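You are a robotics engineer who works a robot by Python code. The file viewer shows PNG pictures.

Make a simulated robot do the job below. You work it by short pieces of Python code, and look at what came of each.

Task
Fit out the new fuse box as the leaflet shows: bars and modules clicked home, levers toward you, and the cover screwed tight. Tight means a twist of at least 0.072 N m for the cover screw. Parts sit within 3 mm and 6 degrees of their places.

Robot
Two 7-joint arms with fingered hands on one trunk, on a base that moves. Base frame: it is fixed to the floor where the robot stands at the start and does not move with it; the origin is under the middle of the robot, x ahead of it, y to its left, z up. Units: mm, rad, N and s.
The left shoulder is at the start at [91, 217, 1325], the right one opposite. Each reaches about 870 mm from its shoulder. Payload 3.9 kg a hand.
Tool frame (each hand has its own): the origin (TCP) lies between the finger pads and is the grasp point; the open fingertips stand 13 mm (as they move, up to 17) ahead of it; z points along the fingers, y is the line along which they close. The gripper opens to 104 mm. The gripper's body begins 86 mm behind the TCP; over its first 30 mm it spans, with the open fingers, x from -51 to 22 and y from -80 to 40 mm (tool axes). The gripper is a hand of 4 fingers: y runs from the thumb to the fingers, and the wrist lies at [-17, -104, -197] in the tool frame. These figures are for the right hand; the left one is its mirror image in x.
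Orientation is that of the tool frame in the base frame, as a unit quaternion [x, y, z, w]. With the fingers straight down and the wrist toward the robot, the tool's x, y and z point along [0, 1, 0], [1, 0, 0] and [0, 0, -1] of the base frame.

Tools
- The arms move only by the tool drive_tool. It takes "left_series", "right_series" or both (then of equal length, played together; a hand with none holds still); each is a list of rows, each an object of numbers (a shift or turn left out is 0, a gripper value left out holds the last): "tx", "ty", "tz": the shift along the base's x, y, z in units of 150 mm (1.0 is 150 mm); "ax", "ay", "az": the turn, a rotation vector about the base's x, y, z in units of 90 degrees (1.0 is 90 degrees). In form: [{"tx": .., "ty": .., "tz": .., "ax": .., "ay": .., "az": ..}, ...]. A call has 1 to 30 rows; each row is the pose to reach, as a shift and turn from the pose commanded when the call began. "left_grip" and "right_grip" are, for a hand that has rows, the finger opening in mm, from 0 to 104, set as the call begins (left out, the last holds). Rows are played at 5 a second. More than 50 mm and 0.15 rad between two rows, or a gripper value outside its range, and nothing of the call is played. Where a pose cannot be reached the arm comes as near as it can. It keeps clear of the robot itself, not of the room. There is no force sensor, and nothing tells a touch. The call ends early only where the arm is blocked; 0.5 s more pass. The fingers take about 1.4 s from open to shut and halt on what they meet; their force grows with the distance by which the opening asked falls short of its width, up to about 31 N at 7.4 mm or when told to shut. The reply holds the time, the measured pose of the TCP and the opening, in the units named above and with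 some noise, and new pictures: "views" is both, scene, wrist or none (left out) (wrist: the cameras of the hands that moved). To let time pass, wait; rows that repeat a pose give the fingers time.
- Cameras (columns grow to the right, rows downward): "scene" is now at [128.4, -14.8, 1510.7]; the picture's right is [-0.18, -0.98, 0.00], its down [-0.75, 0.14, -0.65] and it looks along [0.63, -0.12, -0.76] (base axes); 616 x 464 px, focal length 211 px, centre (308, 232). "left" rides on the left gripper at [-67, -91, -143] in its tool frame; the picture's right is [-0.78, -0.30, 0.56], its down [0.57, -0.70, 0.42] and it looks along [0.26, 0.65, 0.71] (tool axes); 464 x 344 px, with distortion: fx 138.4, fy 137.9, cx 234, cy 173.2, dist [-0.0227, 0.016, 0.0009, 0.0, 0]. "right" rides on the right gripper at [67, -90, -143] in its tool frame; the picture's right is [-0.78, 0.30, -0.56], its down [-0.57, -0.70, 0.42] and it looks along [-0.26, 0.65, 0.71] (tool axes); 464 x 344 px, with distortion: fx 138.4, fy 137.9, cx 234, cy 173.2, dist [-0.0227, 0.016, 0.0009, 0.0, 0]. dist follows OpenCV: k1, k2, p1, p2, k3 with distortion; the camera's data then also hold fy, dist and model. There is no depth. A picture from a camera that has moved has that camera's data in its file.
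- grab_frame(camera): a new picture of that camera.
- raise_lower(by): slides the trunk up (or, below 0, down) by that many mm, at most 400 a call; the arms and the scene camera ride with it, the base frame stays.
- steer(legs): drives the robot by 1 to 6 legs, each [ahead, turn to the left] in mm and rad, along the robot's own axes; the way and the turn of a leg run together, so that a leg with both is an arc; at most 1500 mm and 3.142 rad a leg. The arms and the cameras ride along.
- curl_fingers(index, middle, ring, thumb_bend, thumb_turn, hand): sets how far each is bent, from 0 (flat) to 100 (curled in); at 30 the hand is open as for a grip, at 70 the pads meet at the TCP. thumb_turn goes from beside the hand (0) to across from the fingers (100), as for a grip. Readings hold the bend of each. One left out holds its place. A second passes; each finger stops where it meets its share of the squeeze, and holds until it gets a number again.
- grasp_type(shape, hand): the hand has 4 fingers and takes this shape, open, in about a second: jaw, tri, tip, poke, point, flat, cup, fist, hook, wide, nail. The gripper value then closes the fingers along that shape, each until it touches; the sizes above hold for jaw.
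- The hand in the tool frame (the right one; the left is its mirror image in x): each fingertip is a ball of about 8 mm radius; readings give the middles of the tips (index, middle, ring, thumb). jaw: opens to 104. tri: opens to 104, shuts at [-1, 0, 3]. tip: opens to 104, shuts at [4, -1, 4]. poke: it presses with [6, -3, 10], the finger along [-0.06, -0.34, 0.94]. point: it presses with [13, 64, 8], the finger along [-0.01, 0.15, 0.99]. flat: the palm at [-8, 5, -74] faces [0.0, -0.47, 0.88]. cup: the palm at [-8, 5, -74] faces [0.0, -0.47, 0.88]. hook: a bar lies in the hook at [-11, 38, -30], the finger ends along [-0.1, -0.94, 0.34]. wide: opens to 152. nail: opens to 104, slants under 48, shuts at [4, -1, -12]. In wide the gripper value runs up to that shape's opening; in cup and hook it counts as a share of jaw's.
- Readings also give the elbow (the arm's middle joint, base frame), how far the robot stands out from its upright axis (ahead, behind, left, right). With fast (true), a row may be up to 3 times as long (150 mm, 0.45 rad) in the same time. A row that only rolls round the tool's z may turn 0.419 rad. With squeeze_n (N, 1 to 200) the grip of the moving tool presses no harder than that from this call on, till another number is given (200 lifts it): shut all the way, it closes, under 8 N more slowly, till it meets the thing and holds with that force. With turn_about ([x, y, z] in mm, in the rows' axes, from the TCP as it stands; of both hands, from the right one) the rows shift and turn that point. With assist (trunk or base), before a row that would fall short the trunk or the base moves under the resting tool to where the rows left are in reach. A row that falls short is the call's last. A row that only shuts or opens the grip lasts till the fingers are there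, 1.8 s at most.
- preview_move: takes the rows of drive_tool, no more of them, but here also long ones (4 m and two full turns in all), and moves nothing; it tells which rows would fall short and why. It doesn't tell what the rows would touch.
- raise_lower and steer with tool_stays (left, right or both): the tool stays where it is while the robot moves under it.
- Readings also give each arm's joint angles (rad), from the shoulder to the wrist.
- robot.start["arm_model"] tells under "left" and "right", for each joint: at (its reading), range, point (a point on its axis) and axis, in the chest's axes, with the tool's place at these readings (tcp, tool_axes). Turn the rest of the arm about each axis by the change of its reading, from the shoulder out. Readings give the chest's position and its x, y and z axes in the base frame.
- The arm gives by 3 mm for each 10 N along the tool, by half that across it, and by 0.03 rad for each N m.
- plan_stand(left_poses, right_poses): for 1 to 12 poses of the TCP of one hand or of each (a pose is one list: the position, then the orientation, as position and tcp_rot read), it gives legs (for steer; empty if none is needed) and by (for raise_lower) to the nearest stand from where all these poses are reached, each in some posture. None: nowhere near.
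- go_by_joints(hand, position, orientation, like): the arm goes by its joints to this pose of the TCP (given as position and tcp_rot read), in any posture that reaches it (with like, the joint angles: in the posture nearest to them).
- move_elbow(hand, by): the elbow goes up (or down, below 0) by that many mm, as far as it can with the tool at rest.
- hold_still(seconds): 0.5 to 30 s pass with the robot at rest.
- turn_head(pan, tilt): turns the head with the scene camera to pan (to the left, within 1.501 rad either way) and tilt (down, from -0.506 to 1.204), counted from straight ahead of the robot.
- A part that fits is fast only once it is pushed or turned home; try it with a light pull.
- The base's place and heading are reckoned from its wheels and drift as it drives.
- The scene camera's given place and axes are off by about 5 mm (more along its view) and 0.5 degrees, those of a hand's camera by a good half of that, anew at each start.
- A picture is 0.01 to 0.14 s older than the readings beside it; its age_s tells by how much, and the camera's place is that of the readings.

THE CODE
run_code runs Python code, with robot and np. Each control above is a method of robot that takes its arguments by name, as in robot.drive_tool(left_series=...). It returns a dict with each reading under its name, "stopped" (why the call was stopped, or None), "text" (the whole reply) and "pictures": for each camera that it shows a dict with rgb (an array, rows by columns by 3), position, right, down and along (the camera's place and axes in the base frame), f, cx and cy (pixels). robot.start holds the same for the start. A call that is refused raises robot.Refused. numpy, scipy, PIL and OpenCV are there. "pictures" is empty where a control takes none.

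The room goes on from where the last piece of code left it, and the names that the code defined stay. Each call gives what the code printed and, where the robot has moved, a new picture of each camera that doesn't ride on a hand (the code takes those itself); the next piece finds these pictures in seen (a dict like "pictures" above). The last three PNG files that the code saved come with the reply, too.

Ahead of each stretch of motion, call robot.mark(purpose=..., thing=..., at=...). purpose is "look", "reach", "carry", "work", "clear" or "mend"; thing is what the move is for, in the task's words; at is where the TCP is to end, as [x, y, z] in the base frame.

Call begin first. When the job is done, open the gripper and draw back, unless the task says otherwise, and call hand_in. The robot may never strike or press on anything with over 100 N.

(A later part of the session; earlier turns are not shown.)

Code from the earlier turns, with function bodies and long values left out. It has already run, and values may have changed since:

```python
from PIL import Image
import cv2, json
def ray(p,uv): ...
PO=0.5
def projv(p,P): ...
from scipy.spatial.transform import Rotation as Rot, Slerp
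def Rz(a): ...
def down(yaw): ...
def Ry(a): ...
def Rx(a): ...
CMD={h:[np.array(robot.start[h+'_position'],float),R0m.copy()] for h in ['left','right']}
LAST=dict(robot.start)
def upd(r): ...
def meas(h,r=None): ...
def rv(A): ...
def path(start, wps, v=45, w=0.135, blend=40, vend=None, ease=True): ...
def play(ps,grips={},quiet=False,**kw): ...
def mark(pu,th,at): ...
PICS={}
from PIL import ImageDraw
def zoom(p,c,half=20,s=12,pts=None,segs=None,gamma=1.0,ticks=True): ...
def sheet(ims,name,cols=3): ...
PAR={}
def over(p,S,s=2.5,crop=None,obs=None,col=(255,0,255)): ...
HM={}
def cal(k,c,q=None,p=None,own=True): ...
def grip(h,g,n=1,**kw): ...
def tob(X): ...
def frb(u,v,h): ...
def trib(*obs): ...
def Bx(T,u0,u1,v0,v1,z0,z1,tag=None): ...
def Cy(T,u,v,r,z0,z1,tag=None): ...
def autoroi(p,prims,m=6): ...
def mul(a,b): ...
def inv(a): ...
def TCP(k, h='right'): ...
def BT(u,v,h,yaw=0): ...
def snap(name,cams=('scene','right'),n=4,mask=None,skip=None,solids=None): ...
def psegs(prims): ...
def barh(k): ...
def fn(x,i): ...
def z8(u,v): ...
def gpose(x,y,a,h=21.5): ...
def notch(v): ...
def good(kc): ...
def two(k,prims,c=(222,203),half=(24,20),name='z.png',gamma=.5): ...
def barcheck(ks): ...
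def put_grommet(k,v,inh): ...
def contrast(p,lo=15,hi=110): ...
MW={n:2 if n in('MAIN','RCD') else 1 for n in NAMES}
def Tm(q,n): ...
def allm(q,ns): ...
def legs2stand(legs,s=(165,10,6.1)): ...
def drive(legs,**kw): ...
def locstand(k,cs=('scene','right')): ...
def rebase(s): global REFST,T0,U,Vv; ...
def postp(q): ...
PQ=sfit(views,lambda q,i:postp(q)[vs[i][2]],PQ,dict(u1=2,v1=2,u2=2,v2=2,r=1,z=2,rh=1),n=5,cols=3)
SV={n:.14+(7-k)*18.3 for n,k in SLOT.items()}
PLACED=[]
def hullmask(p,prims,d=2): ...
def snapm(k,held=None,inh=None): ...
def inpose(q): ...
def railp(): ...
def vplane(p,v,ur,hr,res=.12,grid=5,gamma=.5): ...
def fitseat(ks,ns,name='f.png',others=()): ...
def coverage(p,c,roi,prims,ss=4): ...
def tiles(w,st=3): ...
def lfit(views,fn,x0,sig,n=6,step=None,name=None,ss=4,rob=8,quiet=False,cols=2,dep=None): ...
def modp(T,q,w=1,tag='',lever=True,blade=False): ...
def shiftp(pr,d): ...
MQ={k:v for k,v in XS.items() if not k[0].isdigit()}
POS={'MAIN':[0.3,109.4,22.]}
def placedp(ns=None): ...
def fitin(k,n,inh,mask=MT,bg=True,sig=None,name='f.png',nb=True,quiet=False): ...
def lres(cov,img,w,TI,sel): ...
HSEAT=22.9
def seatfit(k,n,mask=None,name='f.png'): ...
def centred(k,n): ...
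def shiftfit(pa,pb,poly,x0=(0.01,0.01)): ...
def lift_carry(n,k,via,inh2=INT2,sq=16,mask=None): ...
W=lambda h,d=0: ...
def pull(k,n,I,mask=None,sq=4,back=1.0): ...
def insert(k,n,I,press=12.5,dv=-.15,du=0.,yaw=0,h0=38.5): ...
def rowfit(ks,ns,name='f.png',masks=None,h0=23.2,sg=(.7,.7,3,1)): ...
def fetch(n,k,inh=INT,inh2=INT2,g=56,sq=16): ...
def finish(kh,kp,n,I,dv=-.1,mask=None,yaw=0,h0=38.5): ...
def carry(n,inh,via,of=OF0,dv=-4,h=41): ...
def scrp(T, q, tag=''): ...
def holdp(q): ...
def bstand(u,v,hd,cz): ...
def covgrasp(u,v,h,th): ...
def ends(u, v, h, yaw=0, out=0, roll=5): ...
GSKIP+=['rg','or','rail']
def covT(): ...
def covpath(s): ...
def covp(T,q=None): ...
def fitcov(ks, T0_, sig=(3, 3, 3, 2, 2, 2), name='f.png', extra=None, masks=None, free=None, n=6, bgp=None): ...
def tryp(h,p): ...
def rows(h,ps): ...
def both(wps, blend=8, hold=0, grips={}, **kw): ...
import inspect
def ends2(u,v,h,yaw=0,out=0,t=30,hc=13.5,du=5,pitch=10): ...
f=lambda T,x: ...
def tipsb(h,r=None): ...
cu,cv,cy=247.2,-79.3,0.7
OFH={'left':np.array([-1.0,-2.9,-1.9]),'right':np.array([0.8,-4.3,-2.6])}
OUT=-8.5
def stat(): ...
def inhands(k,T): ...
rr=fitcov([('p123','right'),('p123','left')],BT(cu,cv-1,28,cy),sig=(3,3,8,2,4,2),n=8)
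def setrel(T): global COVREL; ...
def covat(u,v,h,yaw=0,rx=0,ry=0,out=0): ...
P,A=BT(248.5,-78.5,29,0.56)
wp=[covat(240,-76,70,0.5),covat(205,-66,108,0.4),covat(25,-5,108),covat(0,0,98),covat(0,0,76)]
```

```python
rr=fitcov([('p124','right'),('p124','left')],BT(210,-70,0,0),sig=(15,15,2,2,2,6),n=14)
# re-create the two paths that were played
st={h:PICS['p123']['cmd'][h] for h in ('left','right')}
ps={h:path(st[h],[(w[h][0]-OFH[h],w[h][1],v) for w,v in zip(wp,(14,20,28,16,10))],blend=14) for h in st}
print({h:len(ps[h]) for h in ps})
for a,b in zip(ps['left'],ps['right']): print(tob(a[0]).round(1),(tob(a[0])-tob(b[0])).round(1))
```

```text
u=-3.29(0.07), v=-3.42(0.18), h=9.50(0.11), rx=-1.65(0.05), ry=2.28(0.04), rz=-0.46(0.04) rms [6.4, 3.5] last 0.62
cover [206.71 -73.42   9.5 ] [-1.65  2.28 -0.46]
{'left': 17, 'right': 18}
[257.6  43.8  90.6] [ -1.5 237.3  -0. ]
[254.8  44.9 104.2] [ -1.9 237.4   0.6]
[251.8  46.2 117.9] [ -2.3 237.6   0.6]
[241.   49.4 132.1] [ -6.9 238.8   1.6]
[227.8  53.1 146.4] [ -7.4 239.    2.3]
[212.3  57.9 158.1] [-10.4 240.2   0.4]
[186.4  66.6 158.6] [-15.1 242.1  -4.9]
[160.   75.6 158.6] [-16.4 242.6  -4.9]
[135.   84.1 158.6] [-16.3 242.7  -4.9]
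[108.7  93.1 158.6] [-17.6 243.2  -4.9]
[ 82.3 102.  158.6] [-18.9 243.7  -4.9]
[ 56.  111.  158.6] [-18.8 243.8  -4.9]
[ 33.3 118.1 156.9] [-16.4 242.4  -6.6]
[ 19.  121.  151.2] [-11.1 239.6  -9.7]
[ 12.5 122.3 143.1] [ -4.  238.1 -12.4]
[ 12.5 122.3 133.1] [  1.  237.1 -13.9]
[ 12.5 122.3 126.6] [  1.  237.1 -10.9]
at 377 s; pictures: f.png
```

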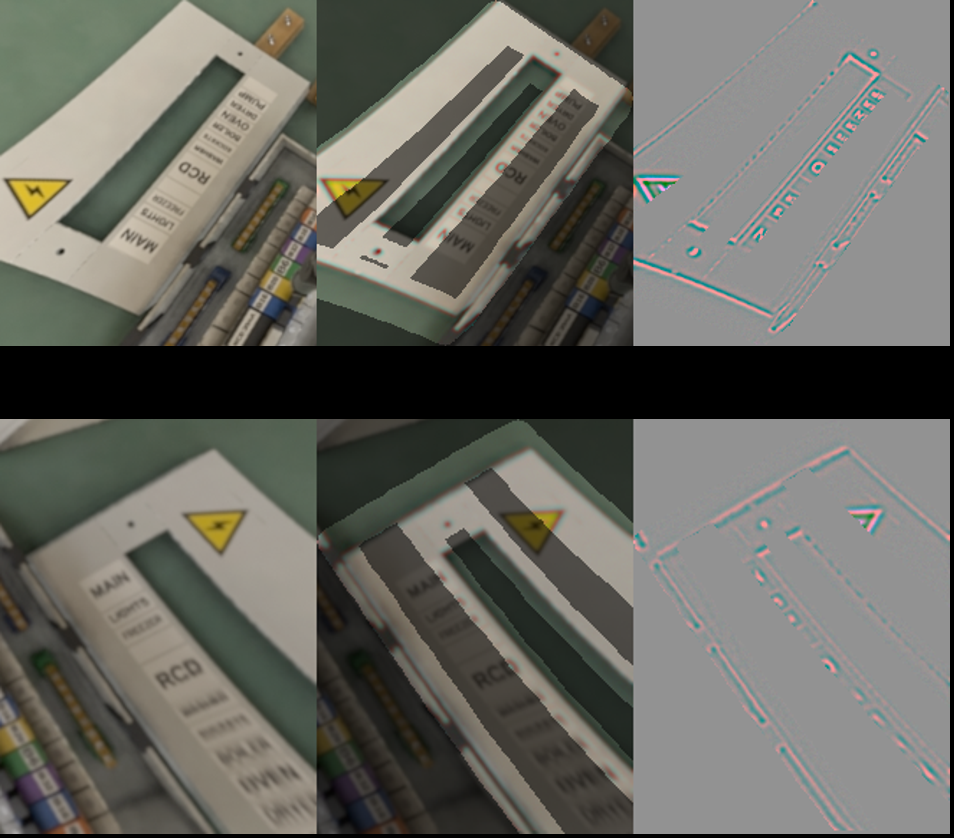

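```python
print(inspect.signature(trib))
def onplane(p,px,h):
    o,d=ray(p,px) if len(inspect.signature(ray).parameters)==2 else ray(p,*px)
    return tob(o+d*(PAR['tz']+h-o[2])/d[2])
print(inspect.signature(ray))
pr=cal('p124','right'); pl=cal('p124','left'); psn=cal('p124','scene')
try:
    for p,px in ((pl,(358,168)),(pr,(42,229)),(pr,(166.5,91.5)),(pr,(128,53.5)),(pr,(215,110.5)),(pl,(405.5,125.5))): print(onplane(p,px,26.3).round(1))
except Exception as e: print(e)
sheet([zoom(pr,(180,100),half=55,s=8,ticks=False),zoom(pr,(110,260),half=80,s=6,ticks=False),zoom(pl,(340,260),half=80,s=6,ticks=False),zoom(psn,(310,350),half=55,s=8,ticks=False)],'a.png',cols=2)
```

```text
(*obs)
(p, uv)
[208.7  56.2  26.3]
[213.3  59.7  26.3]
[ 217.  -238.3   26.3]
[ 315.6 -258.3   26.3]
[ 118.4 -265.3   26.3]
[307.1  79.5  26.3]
at 377 s; pictures: a.png
```

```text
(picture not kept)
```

```python
rr=fitcov([('p124','right')],BT(215,-90,0,0.8),sig=(4,4,0.3,0.2,0.2,2),n=10,name=None)
rl=fitcov([('p124','left')],BT(212,-91,0,0.8),sig=(4,4,0.3,0.2,0.2,2),n=10)
print(MQ,HSEAT,POS,SV,MW,PLACED)
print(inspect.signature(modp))
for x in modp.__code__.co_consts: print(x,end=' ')
print()
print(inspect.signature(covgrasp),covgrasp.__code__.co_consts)
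for k in PICS:
    r=PICS[k].get('read')
    if r and r.get('right_grip_width',0)>90: print(k,r['right_grip_width'],r['right_bend'],r['right_shape'],end=' | ')
```

```text
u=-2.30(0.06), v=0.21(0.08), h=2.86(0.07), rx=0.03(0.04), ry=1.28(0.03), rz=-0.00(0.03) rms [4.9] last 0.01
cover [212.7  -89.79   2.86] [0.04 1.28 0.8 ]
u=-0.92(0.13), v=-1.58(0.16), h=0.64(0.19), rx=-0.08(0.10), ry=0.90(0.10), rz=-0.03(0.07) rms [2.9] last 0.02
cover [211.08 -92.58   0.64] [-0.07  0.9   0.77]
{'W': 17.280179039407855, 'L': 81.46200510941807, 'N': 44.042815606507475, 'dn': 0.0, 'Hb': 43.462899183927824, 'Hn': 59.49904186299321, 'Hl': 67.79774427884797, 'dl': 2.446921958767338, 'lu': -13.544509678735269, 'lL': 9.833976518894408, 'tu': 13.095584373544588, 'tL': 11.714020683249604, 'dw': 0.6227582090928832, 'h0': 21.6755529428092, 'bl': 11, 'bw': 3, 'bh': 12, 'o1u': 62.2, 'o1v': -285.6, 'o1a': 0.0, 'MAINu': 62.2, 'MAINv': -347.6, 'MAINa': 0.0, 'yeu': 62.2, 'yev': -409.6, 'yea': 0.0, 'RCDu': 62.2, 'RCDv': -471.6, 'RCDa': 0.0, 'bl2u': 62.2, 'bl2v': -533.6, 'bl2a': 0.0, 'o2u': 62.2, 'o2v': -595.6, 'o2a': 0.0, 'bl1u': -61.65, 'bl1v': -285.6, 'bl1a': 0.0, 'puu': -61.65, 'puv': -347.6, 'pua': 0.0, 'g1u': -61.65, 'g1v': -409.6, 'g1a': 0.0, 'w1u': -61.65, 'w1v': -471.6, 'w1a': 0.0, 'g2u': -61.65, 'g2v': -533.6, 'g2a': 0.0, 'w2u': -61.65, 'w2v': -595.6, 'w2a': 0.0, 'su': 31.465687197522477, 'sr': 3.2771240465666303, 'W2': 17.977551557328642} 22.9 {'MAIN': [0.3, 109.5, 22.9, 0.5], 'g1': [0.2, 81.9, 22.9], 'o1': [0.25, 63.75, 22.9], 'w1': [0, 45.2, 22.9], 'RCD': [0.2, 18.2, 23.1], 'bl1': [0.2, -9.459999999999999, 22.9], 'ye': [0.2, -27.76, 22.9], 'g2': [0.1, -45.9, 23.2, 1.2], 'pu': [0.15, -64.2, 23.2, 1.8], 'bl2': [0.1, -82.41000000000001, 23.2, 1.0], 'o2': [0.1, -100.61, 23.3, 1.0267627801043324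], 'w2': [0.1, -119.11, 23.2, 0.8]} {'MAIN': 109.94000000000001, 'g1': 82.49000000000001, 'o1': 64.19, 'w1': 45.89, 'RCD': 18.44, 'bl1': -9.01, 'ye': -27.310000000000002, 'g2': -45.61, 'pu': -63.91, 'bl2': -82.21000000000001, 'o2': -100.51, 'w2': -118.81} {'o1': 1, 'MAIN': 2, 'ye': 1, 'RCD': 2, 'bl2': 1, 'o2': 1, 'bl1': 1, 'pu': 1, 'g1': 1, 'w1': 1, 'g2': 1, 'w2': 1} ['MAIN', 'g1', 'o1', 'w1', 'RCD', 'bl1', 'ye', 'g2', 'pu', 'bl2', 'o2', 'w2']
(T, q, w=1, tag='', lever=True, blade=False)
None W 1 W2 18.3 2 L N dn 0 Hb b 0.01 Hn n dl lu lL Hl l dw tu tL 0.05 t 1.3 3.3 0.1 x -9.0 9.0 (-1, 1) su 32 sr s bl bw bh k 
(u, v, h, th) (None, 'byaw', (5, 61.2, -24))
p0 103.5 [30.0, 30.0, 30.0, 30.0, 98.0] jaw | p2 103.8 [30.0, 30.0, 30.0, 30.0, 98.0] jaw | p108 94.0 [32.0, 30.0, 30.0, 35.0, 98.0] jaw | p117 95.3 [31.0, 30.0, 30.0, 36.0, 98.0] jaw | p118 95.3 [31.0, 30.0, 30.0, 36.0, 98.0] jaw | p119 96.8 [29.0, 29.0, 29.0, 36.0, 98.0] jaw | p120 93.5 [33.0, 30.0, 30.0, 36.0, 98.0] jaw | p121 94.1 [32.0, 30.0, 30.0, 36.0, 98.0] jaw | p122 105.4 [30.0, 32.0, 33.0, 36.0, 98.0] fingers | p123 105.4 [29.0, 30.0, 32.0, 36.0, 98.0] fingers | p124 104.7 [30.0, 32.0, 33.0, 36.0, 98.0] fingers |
at 377 s; pictures: f.png
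```

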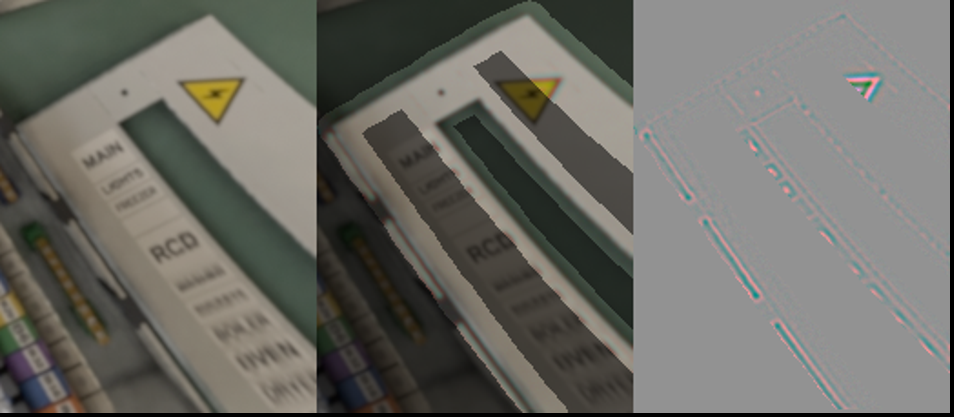

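```python
RB=BT(0,0,0)[1]
def HP(u,v,h,pitch=0,yaw=0,roll=0,at=(0,0,0)):
    A=RB@Rz(yaw)@Ry(pitch)@Rx(roll)@down(0)
    return (frb(u,v,h)-A@np.array(at,float),A)
def mv(d,grips={},blend=15,hold=0,**kw):
    ps={h:list(path(CMD[h],[(w[0][0]-OFH[h],w[0][1],w[1]) for w in d[h]],blend=blend)) for h in d}
    for h in ps: ps[h]+=[ps[h][-1]]*hold
    if kw.pop('dry',False):
        for h in ps: tryp(h,ps[h])
        return ps
    play(ps,grips,**kw)
    for h in d: print(h,'dev',(tob(meas(h)[0])-tob(CMD[h][0]+OFH[h])).round(1),'tips',tipsb(h).round(1).tolist())
FT=(0,53,3.7)
r0=(CMD['right'][0]+OFH['right']+np.array([0,0,25])+RB@np.array([15,0,0]),CMD['right'][1])
l0=(CMD['left'][0]+OFH['left']+np.array([0,0,25])+RB@np.array([5,10,0]),CMD['left'][1])
d={'right':[(r0,25),(HP(219,-86,75,18,0.8,at=FT),45),(HP(220,-86,21.5,18,0.8,at=FT),16),(HP(254,-78,19.5,18,0.5,at=FT),9)],
   'left':[(l0,25),(HP(55,205,180),40)]}
ps=mv(d,dry=True,blend=6)
f=lambda T,x:tob(T[0]+T[1]@np.array(x)).round(0)
for i,a in enumerate(ps['right']):
    b=ps['left'][min(i,len(ps['left'])-1)]
    print(f(a,[67,-90,-143]),f(b,[-67,-90,-143]),'fing',f(a,[-35,53,0]),f(a,[12,53,3]),'thumb',f(a,[0,-53,2]))
```

```text
21 every row is in reach
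14 every row is in reach
[  61. -107.  327.] [ 55. 128. 322.] fing [  -9. -160.  118.] [  37. -160.  123.] thumb [ 20. -67. 173.]
[ 72. -99. 331.] [ 55. 126. 331.] fing [   7. -162.  123.] [  53. -157.  128.] thumb [ 28. -66. 176.]
[ 80. -88. 326.] [ 52. 120. 334.] fing [  24. -163.  119.] [  70. -153.  124.] thumb [ 33. -64. 170.]
[ 88. -77. 320.] [ 47. 115. 336.] fing [  43. -163.  116.] [  87. -147.  120.] thumb [ 39. -63. 164.]
[ 95. -66. 314.] [ 42. 111. 337.] fing [  63. -162.  112.] [ 104. -140.  116.] thumb [ 45. -62. 158.]
[101. -56. 308.] [ 35. 109. 337.] fing [  82. -161.  108.] [ 121. -133.  112.] thumb [ 51. -63. 152.]
[106. -47. 303.] [ 28. 107. 337.] fing [ 101. -158.  105.] [ 136. -126.  108.] thumb [ 58. -64. 147.]
[110. -39. 297.] [ 19. 107. 336.] fing [ 121. -154.  101.] [ 151. -118.  104.] thumb [ 65. -66. 141.]
[114. -32. 290.] [ 10. 109. 335.] fing [ 140. -149.   98.] [ 165. -109.  100.] thumb [ 73. -68. 136.]
[117. -27. 284.] [  1. 112. 334.] fing [ 159. -143.   94.] [ 178. -101.   95.] thumb [ 82. -71. 130.]
[120. -22. 278.] [ -8. 117. 332.] fing [ 177. -137.   91.] [191. -92.  91.] thumb [ 91. -74. 125.]
[123. -19. 271.] [-17. 124. 330.] fing [ 195. -129.   87.] [202. -83.  86.] thumb [101. -78. 120.]
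[126. -17. 265.] [-27. 133. 327.] fing [ 212. -121.   83.] [214. -74.  81.] thumb [113. -81. 114.]
[127. -16. 253.] [-34. 141. 325.] fing [ 220. -117.   73.] [219. -70.  70.] thumb [119. -83. 104.]
[128. -16. 238.] [-34. 141. 325.] fing [ 221. -117.   58.] [219. -70.  55.] thumb [119. -83.  89.]
[128. -16. 222.] [-34. 141. 325.] fing [ 221. -117.   42.] [219. -70.  39.] thumb [119. -83.  73.]
[129. -16. 208.] [-34. 141. 325.] fing [ 222. -116.   28.] [221. -69.  25.] thumb [120. -83.  59.]
[138. -14. 207.] [-34. 141. 325.] fing [ 231. -114.   27.] [229. -67.  24.] thumb [129. -81.  58.]
[146. -11. 207.] [-34. 141. 325.] fing [ 239. -112.   27.] [238. -65.  24.] thumb [137. -79.  57.]
[155.  -9. 206.] [-34. 141. 325.] fing [ 248. -110.   26.] [246. -63.  23.] thumb [146. -76.  57.]
[162.  -7. 206.] [-34. 141. 325.] fing [ 255. -109.   26.] [254. -62.  23.] thumb [153. -75.  56.]
at 377 s; pictures: scene
```

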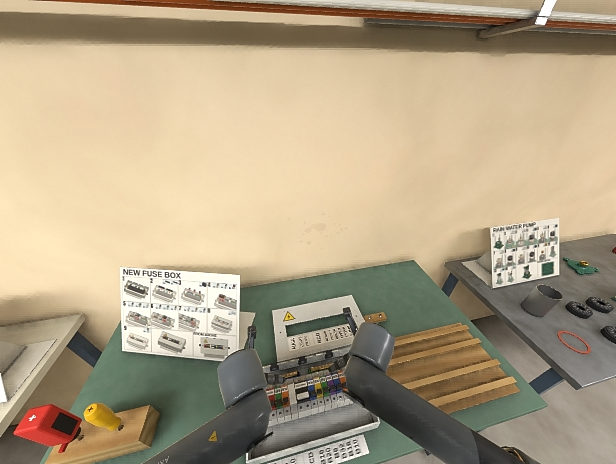

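```python
d['right']=[(r0,25),(HP(219,-86,75,18,0.8,at=FT),45),(HP(220,-86,19.5,18,0.8,at=FT),16),(HP(254,-78,17.5,18,0.5,at=FT),9)]
mark('mend','cover',d['right'][-1][0][0])
mv(d,grips={'right':90,'left':70},blend=6,squeeze_n=30)
snap('p125',cams=('scene','right','left'),skip=GSKIP+['cov','win'])
rr=fitcov([('p125','right')],BT(240,-84,0,0.8),sig=(6,6,0.5,0.4,0.4,3),n=10)
sheet([Image.fromarray(PICS['p125'][c]['rgb']).resize((928,688)) for c in ('left','right')],'a.png',cols=2)
```

```text
right t 381.9 pos [ 757.1 -162.   881. ] err [-2.16 -3.26  1.32] roterr [-0.13 -0.81  0.74] grip 89.9 q [0.559, 0.648, -0.991, 1.447, 0.571, -1.079, 0.922] elb [463.4, -401.9, 1193.7]
left t 381.9 pos [ 579.9  101.4 1019.9] err [-0.66 -3.36 -1.69] roterr [ 0.17 -0.15  0.23] grip 71.8 q [0.693, 1.155, -1.433, 2.351, 0.152, -1.248, 1.623] elb [318.7, 406.8, 1296.3]
right dev [-2.8  1.4  3.9] tips [[250.8, -64.1, 22.3], [251.7, -87.5, 22.1], [253.3, -109.4, 25.0], [149.2, -78.1, 54.6]]
left dev [ 0.3 -0.5  0.2] tips [[98.8, 194.3, 176.9], [97.6, 215.7, 176.3], [97.3, 237.9, 179.4], [11.6, 204.8, 177.1]]
u=3.69(0.04), v=1.19(0.07), h=0.06(0.06), rx=0.26(0.04), ry=0.10(0.04), rz=1.50(0.02) rms [3.7] last 0.03
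cover [243.69 -82.81   0.06] [0.26 0.1  2.3 ]
at 382 s; pictures: scene, f.png, a.png
```

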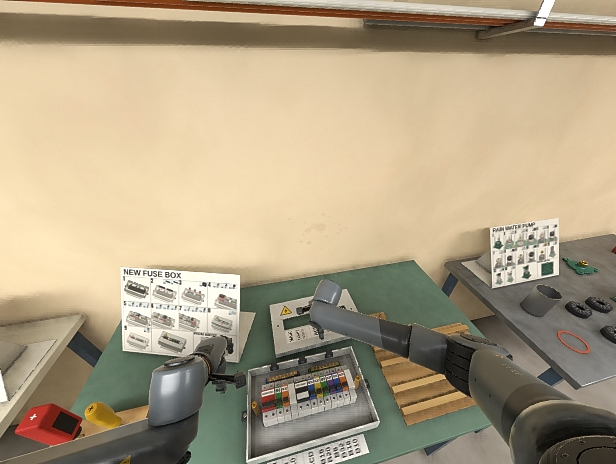

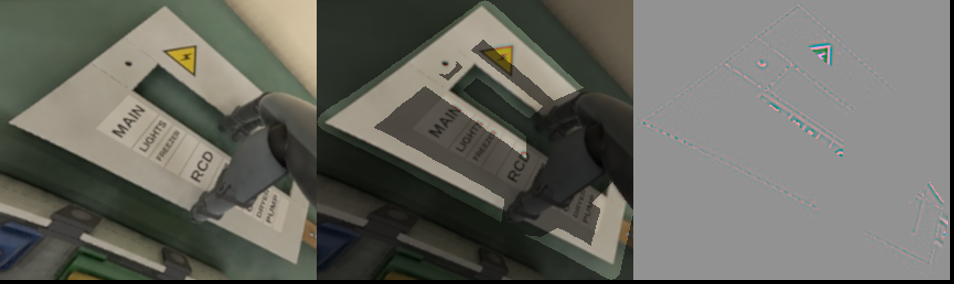

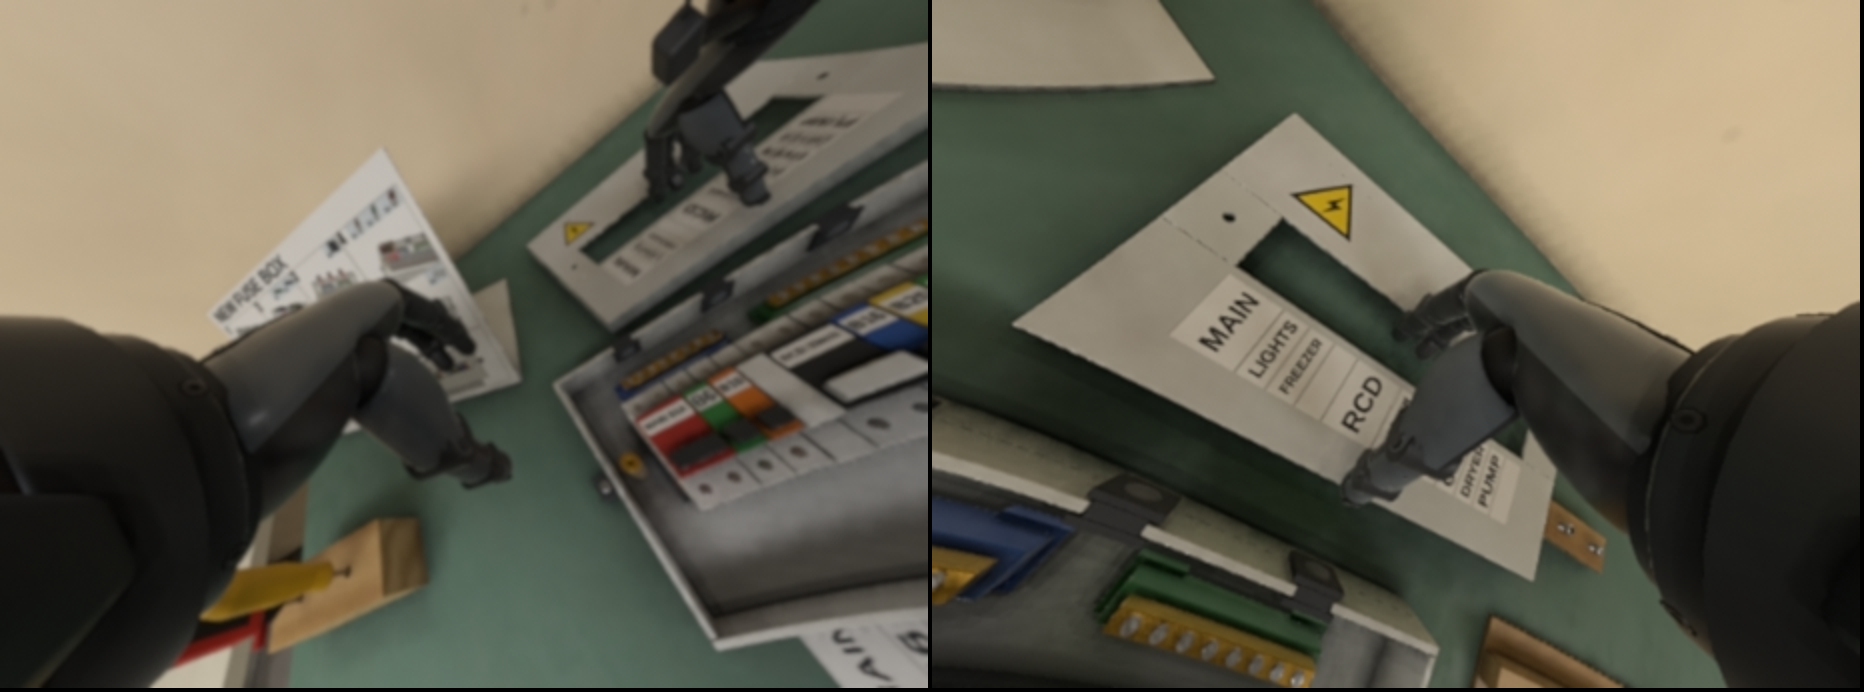

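```python
def toolplane(k,h,x,yr,zr,res=0.2,grid=10,gamma=0.5):
    p=cal(k,h); T=TCP(k,h)
    ys=np.arange(yr[0],yr[1],res); zs=np.arange(zr[0],zr[1],res); Y,Zz=np.meshgrid(ys,zs)
    X=np.stack([np.full_like(Y,x),Y,Zz],-1).reshape(-1,3)@T[1].T+T[0]
    uv=projv(p,X).astype(np.float32).reshape(*Y.shape,2)
    im=cv2.remap(p['rgb'],uv[...,0]-PO if np.isscalar(PO) else uv[...,0],uv[...,1]-PO if np.isscalar(PO) else uv[...,1],cv2.INTER_CUBIC)
    im=Image.fromarray((255*(im/255.)**gamma).astype(np.uint8)); dr=ImageDraw.Draw(im)
    for y in np.arange(np.ceil(yr[0]/grid)*grid,yr[1],grid): dr.line([((y-yr[0])/res,0),((y-yr[0])/res,6)],fill=(255,255,0)); dr.text(((y-yr[0])/res+2,6),str(int(y)),fill=(255,255,0))
    for z in np.arange(np.ceil(zr[0]/grid)*grid,zr[1],grid): dr.line([(0,(z-zr[0])/res),(6,(z-zr[0])/res)],fill=(255,255,0)); dr.text((8,(z-zr[0])/res-4),str(int(z)),fill=(255,255,0))
    for t in PICS[k]['read'][h+'_fingertips']:
        if abs(t[0]-x)<5:
            c=((t[1]-yr[0])/res,(t[2]-zr[0])/res); dr.ellipse([c[0]-8/res,c[1]-8/res,c[0]+8/res,c[1]+8/res],outline=(255,0,255))
    return im
print(PO)
sheet([toolplane('p125','left',-11,(0,110),(-70,30),res=0.15),toolplane('p125','left',0,(-100,10),(-70,30),res=0.15),toolplane('p125','right',12,(0,110),(-70,30),res=0.15),zoom(cal('p125','left'),(350,70),half=45,s=8,gamma=0.6,ticks=False)],'a.png',cols=2)
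```

```text
0.5
at 382 s; pictures: a.png
```

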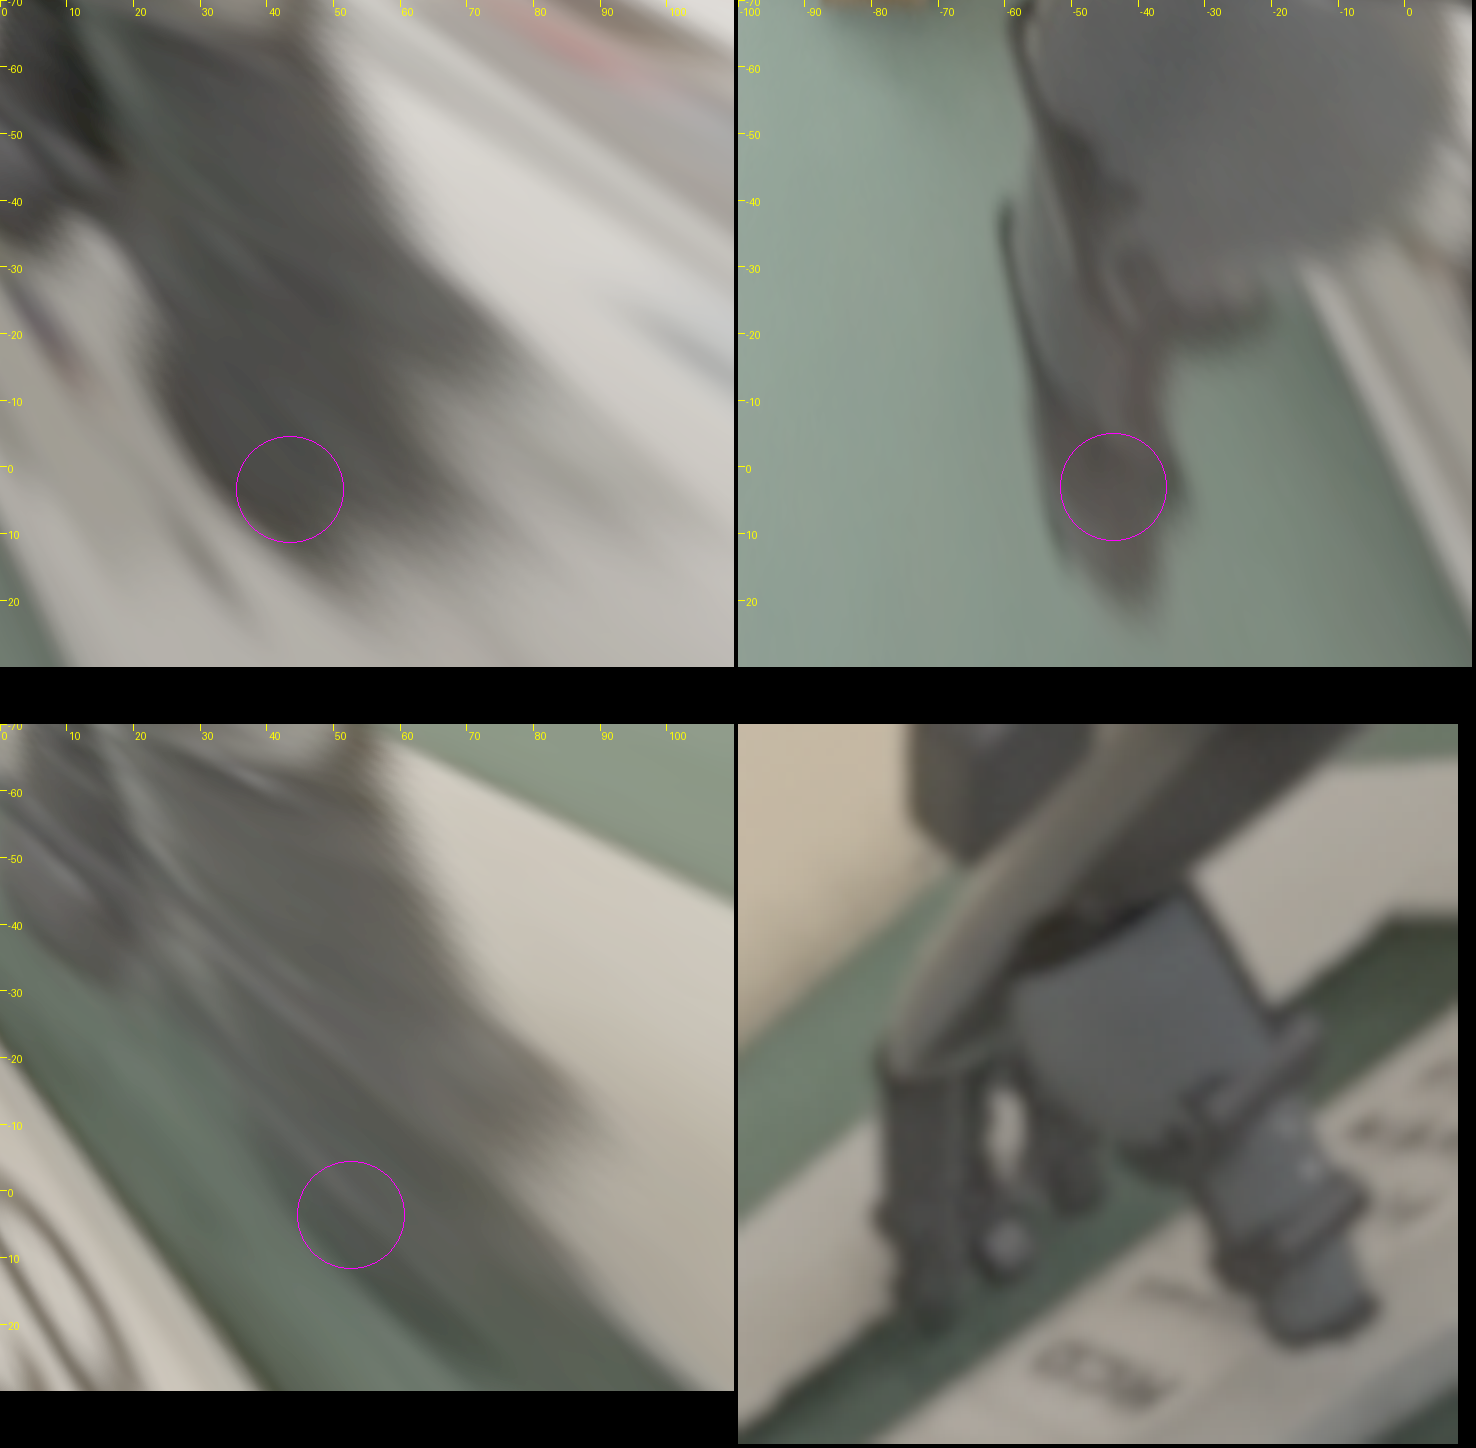

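```python
OFH['right']=np.array([-0.6,-4.2,-2.4])
Tc=BT(243.7,-82.8,0,2.3)
def cg(T,du=0,dz=0,pitch=-3):
    return mul(T,(np.array([-61.7+du,0,22.0+dz]),Ry(pitch)@down(0)))
g=cg(Tc); print(tob(g[0]),[tob(g[0]+g[1]@np.array(t)).round(1) for t in ([0,53,3.7],[0,-53,2])])
d={'right':[(HP(235,-81,21,15,1.5,at=FT),9),(g,10)]}
mark('mend','cover',g[0])
mv(d,blend=4)
grip('right',0,4,squeeze_n=30)
print(LAST['right_grip_width'],LAST['right_bend'],tipsb('right').round(1).tolist(),(tob(meas('right')[0])-tob(CMD['right'][0]+OFH['right'])).round(1))
snap('p126',cams=('scene','right','left'),skip=GSKIP+['cov','win'])
rr=fitcov([('p126','right')],Tc,sig=(3,3,1,1,1,2),n=8)
def inh(k,T,h='right'):
    Th=TCP(k,h); rd=PICS[k]['read']
    print(h,'tips in cover frame',np.array([T[1].T@(Th[0]+Th[1]@np.array(x)-T[0]) for x in rd[h+'_fingertips']]).round(1).tolist())
    I=mul(inv(Th),T); print('cover in hand',I[0].round(2),np.degrees(rv(down(0)@I[1])).round(2)); return I
I126=inh('p126',rr[0])
```

```text
[182.05 -85.28  22.  ] [array([235.1, -83.1,  21.1]), array([129.3, -87.4,  17.2])]
right t 383.5 pos [ 738.  -172.9  863.1] err [-0.88 -4.72 -0.99] roterr [ 0.01 -0.01  0.29] grip 90.2 q [0.283, 0.698, -0.97, 1.569, -0.04, -0.806, 1.216] elb [388.8, -435.9, 1166.2]
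right dev [-0.3 -0.5  1.4] tips [[233.8, -71.4, 22.6], [235.3, -94.8, 22.5], [236.4, -116.7, 25.5], [127.7, -88.1, 17.7]]
right t 385.3 pos [ 738.2 -173.2  860. ] err [-0.68 -5.02 -4.09] roterr [-0.13  0.71  0.29] grip 68.8 q [0.288, 0.698, -0.974, 1.569, -0.021, -0.812, 1.208] elb [392.6, -437.3, 1163.0]
68.8 [42.0, 43.0, 42.0, 46.0, 99.0] [[224.8, -73.6, 18.1], [225.8, -95.0, 17.5], [227.3, -117.3, 22.9], [138.5, -87.8, 14.7]] [-0.2 -0.8 -1.7]
u=0.39(0.07), v=-0.41(0.11), h=-0.75(0.07), rx=-0.08(0.05), ry=-0.22(0.04), rz=-0.10(0.04) rms [3.8] last 0.03
cover [244.09 -83.21  -0.75] [-0.09 -0.21  2.2 ]
right tips in cover frame [[-19.5, 10.6, 19.7], [-19.3, -10.8, 19.0], [-18.7, -33.1, 24.3], [-106.3, -0.3, 16.4]]
cover in hand [-0.23 61.98 24.24] [-0.11  2.12 -0.36]
at 385 s; pictures: scene, f.png
```

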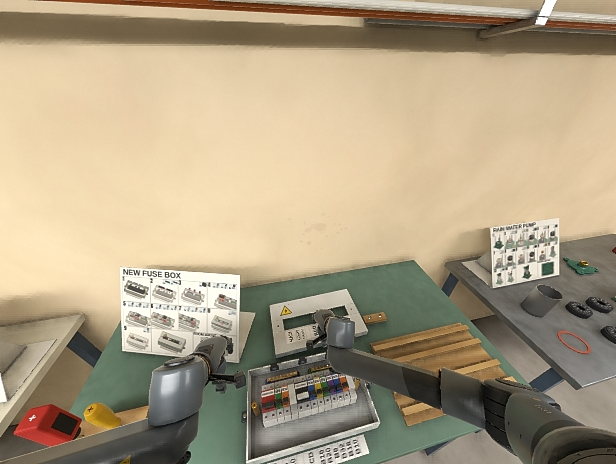

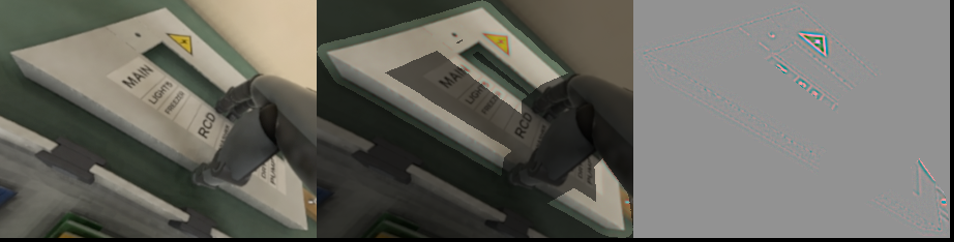

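```python
mark('carry','cover',frb(-83,0,75))
P,A=CMD['right']
mv({'right':[((P+OFH['right']+np.array([0,0,12]),A),5),((P+OFH['right']+np.array([0,0,52]),A),14)]},blend=3)
print(LAST['right_grip_width'],LAST['right_bend'])
snap('p127',cams=('scene','right','left'),skip=GSKIP+['cov','win'])
rr=fitcov([('p127','right'),('p127','left')],mul(TCP('p127'),I126),sig=(3,3,3,2,3,2),n=10)
I127=inh('p127',rr[0])
```

```text
right t 386.9 pos [ 738.2 -172.7  913.7] err [-0.68 -4.52 -2.39] roterr [-0.17  0.14  0.28] grip 68.8 q [0.304, 0.785, -0.946, 1.749, 0.056, -0.93, 1.176] elb [399.9, -454.7, 1184.8]
right dev [-0.1 -0.3  0. ] tips [[224.9, -73.1, 72.2], [225.8, -94.5, 71.7], [227.3, -116.8, 77.1], [138.6, -87.4, 68.0]]
68.8 [42.0, 43.0, 42.0, 46.0, 99.0]
u=0.02(0.06), v=-0.16(0.10), h=-0.60(0.08), rx=-0.68(0.05), ry=0.10(0.05), rz=-0.11(0.03) rms [4.0, 3.0] last 0.03
cover [245.   -83.51  52.28] [-0.93 -0.56  2.05]
right tips in cover frame [[-19.6, 10.5, 20.3], [-19.4, -10.9, 19.4], [-18.7, -33.3, 24.5], [-106.3, -0.5, 16.8]]
cover in hand [-0.39 61.96 24.84] [-0.79  2.25 -0.44]
at 387 s; pictures: scene, f.png
```

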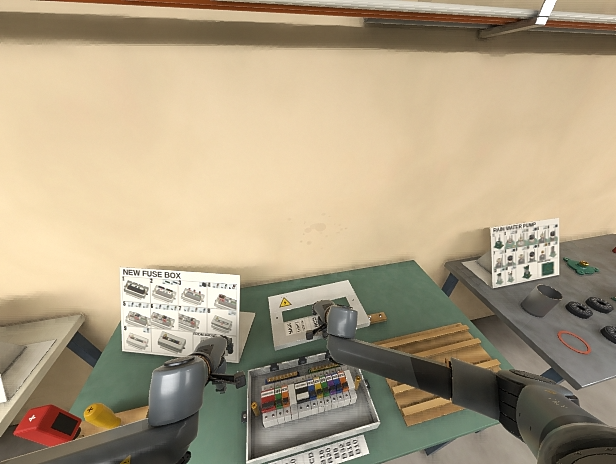

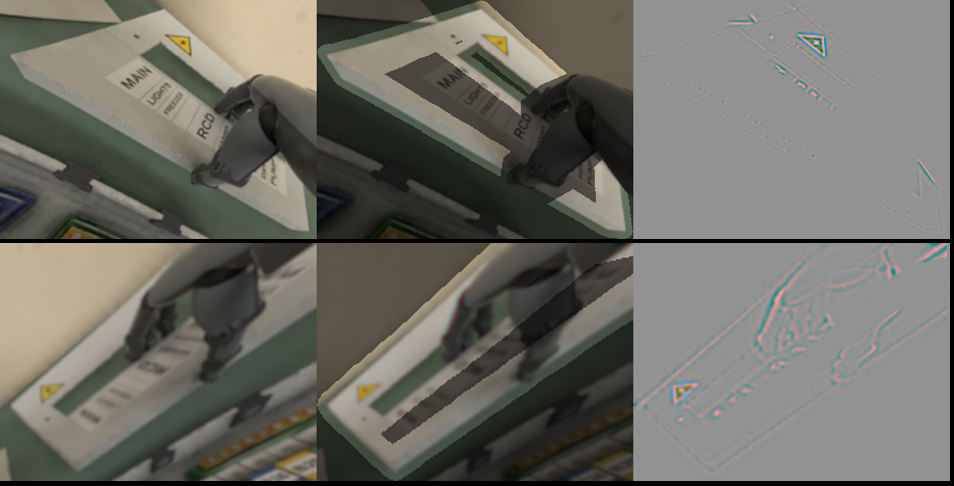

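```python
def CT(u,v,h,pitch=0,yaw=0,roll=0):
    P,A=BT(u,v,h,yaw); return (P,A@Ry(pitch)@Rx(roll))
def hc(T,I): return mul(T,inv(I))
I=I127
d={'right':[(hc(CT(225,-76,103,0,1.5),I),22),(hc(CT(20,-5,106,0,0),I),34),(hc(CT(-22,0,96,-8.9),I),22),(hc(CT(-24.2,-0.25,71,-8.9),I),10)]}
ps=mv(d,dry=True,blend=12)
for a in ps['right']:
    T=mul((a[0]+OFH['right'],a[1]),I); print([tob(T[0]+T[1]@np.array(x)).round(0).tolist() for x in ([-100,170,0],[100,170,0])])
```

```text
15 every row is in reach
[[135.0, 86.0, 63.0], [335.0, 92.0, 65.0]]
[[128.0, 88.0, 83.0], [328.0, 94.0, 84.0]]
[[119.0, 92.0, 101.0], [319.0, 97.0, 101.0]]
[[89.0, 103.0, 103.0], [289.0, 107.0, 103.0]]
[[59.0, 114.0, 104.0], [259.0, 117.0, 104.0]]
[[30.0, 125.0, 104.0], [230.0, 128.0, 104.0]]
[[-0.0, 136.0, 105.0], [200.0, 138.0, 105.0]]
[[-30.0, 147.0, 105.0], [170.0, 148.0, 105.0]]
[[-60.0, 158.0, 106.0], [140.0, 158.0, 106.0]]
[[-85.0, 166.0, 103.0], [114.0, 166.0, 107.0]]
[[-103.0, 168.0, 92.0], [96.0, 168.0, 109.0]]
[[-119.0, 170.0, 81.0], [78.0, 170.0, 110.0]]
[[-122.0, 170.0, 71.0], [76.0, 170.0, 102.0]]
[[-122.0, 170.0, 62.0], [75.0, 170.0, 93.0]]
[[-123.0, 170.0, 56.0], [75.0, 170.0, 86.0]]
at 387 s; pictures: scene
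```

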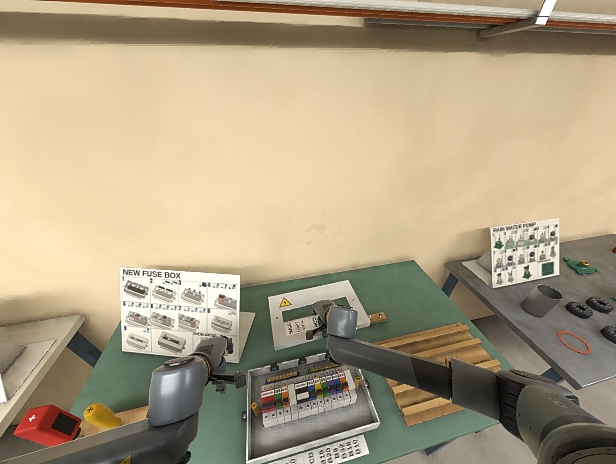

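```python
mv(d,blend=12)
print(LAST['right_grip_width'],LAST['right_bend'])
snap('p128',cams=('scene','right','left'),skip=GSKIP+['cov','win'])
sheet([Image.fromarray(PICS['p128'][c]['rgb']).resize((928,688)) for c in ('left','right')]+[zoom(PICS['p128']['scene'],(310,385),half=80,s=6,ticks=False)],'a.png',cols=2)
```

```text
right t 390.3 pos [ 458.4 -119.4  923.2] err [-0.88 -4.89 -2.28] roterr [-0.27  0.03  0.3 ] grip 68.4 q [-0.161, 0.817, -1.333, 2.135, -0.859, -1.246, 1.655] elb [258.5, -484.9, 1167.1]
right dev [-0.4 -0.7  0.1] tips [[-47.1, 9.8, 88.1], [-47.6, -11.8, 87.4], [-46.6, -33.9, 92.5], [-132.4, -1.1, 73.0]]
68.4 [42.0, 44.0, 43.0, 46.0, 99.0]
at 390 s; pictures: scene, a.png
```

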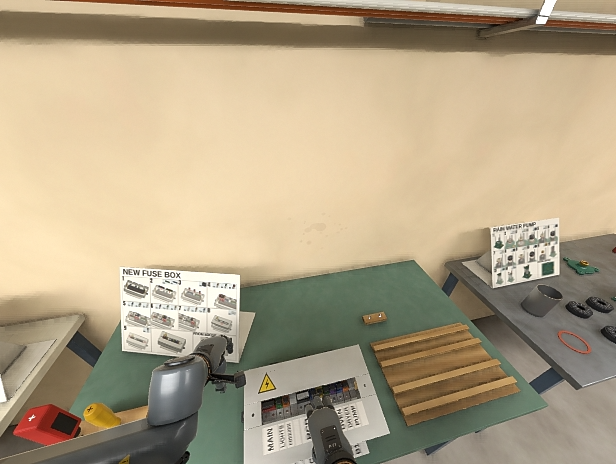

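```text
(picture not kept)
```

```python
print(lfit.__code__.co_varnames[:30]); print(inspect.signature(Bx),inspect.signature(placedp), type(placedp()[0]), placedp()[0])
print(covp(BT(0,0,0))[0]); print(PQ, PAR['bD'],PAR['bW'],PAR['bH'])
def shift(a,b,box):
    x0,y0,x1,y1=box; A=a[y0:y1,x0:x1].astype(np.float32).mean(2);B=b[y0:y1,x0:x1].astype(np.float32).mean(2)
    W=np.eye(2,3,dtype=np.float32); cc,W=cv2.findTransformECC(A,B,W,cv2.MOTION_TRANSLATION,(3,100,1e-6),None,1); return W[:,2].round(2),round(cc,3)
for k in ('p126','p127','p128'):
    print(k,shift(PICS['p125']['left']['rgb'],PICS[k]['left']['rgb'],(120,70,235,135)),shift(PICS['p125']['left']['rgb'],PICS[k]['left']['rgb'],(130,250,225,330)),
          shift(PICS['p125']['scene']['rgb'],PICS[k]['scene']['rgb'],(115,260,190,335)),shift(PICS['p125']['scene']['rgb'],PICS[k]['scene']['rgb'],(470,210,610,350)))
```

```text
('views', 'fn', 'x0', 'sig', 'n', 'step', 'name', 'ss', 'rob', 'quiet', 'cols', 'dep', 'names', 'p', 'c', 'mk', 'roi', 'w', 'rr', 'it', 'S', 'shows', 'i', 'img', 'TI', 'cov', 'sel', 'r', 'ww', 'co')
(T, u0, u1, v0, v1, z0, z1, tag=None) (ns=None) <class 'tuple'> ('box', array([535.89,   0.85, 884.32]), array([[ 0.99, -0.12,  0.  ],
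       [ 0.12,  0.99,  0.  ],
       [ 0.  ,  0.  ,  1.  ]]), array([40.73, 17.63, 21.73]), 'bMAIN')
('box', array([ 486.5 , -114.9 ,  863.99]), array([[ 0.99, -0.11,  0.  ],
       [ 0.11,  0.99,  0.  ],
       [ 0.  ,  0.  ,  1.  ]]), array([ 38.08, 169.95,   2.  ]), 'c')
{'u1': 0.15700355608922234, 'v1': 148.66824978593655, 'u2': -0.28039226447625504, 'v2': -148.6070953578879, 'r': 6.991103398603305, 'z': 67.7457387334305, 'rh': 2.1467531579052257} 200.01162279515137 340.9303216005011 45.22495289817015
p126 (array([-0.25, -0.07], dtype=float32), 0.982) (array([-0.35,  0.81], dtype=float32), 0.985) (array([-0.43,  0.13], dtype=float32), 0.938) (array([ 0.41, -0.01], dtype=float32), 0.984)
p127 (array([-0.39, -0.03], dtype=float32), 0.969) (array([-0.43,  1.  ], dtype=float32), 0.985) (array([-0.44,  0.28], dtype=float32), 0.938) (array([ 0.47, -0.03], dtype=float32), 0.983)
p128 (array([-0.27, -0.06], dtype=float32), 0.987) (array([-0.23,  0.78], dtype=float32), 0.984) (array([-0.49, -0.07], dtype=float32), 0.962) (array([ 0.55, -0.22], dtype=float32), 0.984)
at 390 s; pictures: none, as the robot has not moved
```

```python
def xf(prims,T):
    out=[]
    for pr in prims:
        pr=list(pr); pr[1]=T[0]+T[1]@pr[1]; pr[2]=T[1]@pr[2]; out.append(tuple(pr))
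    return out
print(Cy(BT(0,0,0),0,0,3,0,5,'x'))
def boxp():
    T=BT(0,0,0);D=100.0;W=170.2;H=45.2
    return [Bx(T,-D,-D+3,-W,W,0,H,'wf'),Bx(T,D-3,D,-W,W,0,H,'wr'),Bx(T,-D+3,D-3,W-3,W,0,H,'wl'),Bx(T,-D+3,D-3,-W,-W+3,0,H,'wt')]
def dT(q,c):
    R=RB@Rot.from_rotvec(np.radians([q['rx'],q['ry'],q['rz']])).as_matrix()@RB.T
    return (c+RB@np.array([q['u'],q['v'],q['h']])-R@c,R)
def camfix(p,prims,mask,c,sig=(3,3,3,.4,.4,.4),name='g.png',roi=None,n=7):
    names=('u','v','h','rx','ry','rz')
    q=lfit([(p,'x',mask,roi or autoroi(p,prims))],lambda q:xf(prims,dT(q,c)),{k:0. for k in names},dict(zip(names,sig)),n=n,name=name)
    q=q[0] if isinstance(q,tuple) else q
    Ti=inv(dT(q,c)); p=dict(p)
    p['position']=Ti[0]+Ti[1]@np.array(p['position'])
    for k in ('right','down','along'): p[k]=Ti[1]@np.array(p[k])
    return p
pl=cal('p126','left'); print([k for k in pl if k!='rgb'])
mk=(HM['left']>0).astype(np.uint8)
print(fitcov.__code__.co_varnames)
sheet([over(pl,psegs(placedp()+postp(PQ)+boxp()),s=4,crop=(260,120,464,344))],'a.png',cols=1)
```

```text
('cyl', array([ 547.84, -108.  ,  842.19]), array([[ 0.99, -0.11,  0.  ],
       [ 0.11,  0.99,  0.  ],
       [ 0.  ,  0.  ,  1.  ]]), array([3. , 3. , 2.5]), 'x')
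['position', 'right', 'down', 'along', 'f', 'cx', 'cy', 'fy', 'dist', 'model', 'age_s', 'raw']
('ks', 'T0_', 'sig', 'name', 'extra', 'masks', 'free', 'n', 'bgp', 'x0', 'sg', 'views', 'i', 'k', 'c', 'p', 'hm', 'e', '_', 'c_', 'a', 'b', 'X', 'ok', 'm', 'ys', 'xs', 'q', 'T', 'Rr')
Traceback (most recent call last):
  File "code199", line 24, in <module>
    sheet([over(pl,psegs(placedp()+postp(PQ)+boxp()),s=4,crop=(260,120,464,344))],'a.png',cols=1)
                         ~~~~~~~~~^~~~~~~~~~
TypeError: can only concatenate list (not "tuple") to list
at 390 s; pictures: none, as the robot has not moved
```

```python
def posts():
    T=BT(0,0,0)
    return [Cy(T,PQ['u1'],PQ['v1'],7,3,67.7,'p1'),Cy(T,PQ['u2'],PQ['v2'],7,3,67.7,'p2'),Cy(T,PQ['u1'],PQ['v1'],2.15,60,67.75,'h1'),Cy(T,PQ['u2'],PQ['v2'],2.15,60,67.75,'h2')]
MOD=list(placedp())+posts()+boxp()
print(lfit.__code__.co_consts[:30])
pl=cal('p126','left')
m=np.ones((344,464),np.uint8); 
cv2.fillPoly(m,[np.array([[270,188],[300,178],[318,205],[440,150],[463,140],[463,300],[400,320],[352,330]],np.int32)],0)
try:
    pl2=camfix(pl,MOD,m,frb(0,110,75),roi=(265,130,464,335))
except Exception as e:
    import traceback; traceback.print_exc()
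```

```text
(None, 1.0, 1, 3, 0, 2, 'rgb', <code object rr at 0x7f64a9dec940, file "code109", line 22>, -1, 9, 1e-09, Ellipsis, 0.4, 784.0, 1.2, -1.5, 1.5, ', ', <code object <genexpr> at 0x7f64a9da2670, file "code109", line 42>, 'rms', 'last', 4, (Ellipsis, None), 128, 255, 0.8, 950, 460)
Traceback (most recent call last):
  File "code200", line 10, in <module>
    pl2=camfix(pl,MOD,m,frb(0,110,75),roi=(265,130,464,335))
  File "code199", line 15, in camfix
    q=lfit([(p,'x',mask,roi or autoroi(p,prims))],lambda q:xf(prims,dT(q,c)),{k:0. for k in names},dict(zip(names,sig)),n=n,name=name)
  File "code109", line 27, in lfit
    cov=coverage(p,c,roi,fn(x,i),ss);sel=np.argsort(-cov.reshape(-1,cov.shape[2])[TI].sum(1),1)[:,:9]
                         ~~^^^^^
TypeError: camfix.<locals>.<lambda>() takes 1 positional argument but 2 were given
at 390 s; pictures: none, as the robot has not moved
```

```python
def camfix(p,cam,prims,mask,c,sig=(3,3,3,.4,.4,.4),name='g.png',roi=None,n=7):
    names=('u','v','h','rx','ry','rz')
    q=lfit([(p,cam,mask,roi or autoroi(p,prims))],lambda q,i:xf(prims,dT(q,c)),{k:0. for k in names},dict(zip(names,sig)),n=n,name=name)
    q=q[0] if isinstance(q,tuple) else q
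    Ti=inv(dT(q,c)); p=dict(p)
    p['position']=Ti[0]+Ti[1]@np.array(p['position'])
    for k in ('right','down','along'): p[k]=Ti[1]@np.array(p[k])
    return p
pl2=camfix(pl,'left',MOD,m>0,frb(0,110,75),roi=(265,130,464,335))
print(tob(pl['position']),tob(pl2['position']))
```

```text
u=-1.73(0.06), v=1.14(0.08), h=-0.86(0.15), rx=0.25(0.10), ry=-0.05(0.09), rz=-0.13(0.04) rms [1.7] last 0.01
[-37.72 139.53 323.56] [-35.82 139.42 324.33]
at 390 s; pictures: g.png
```

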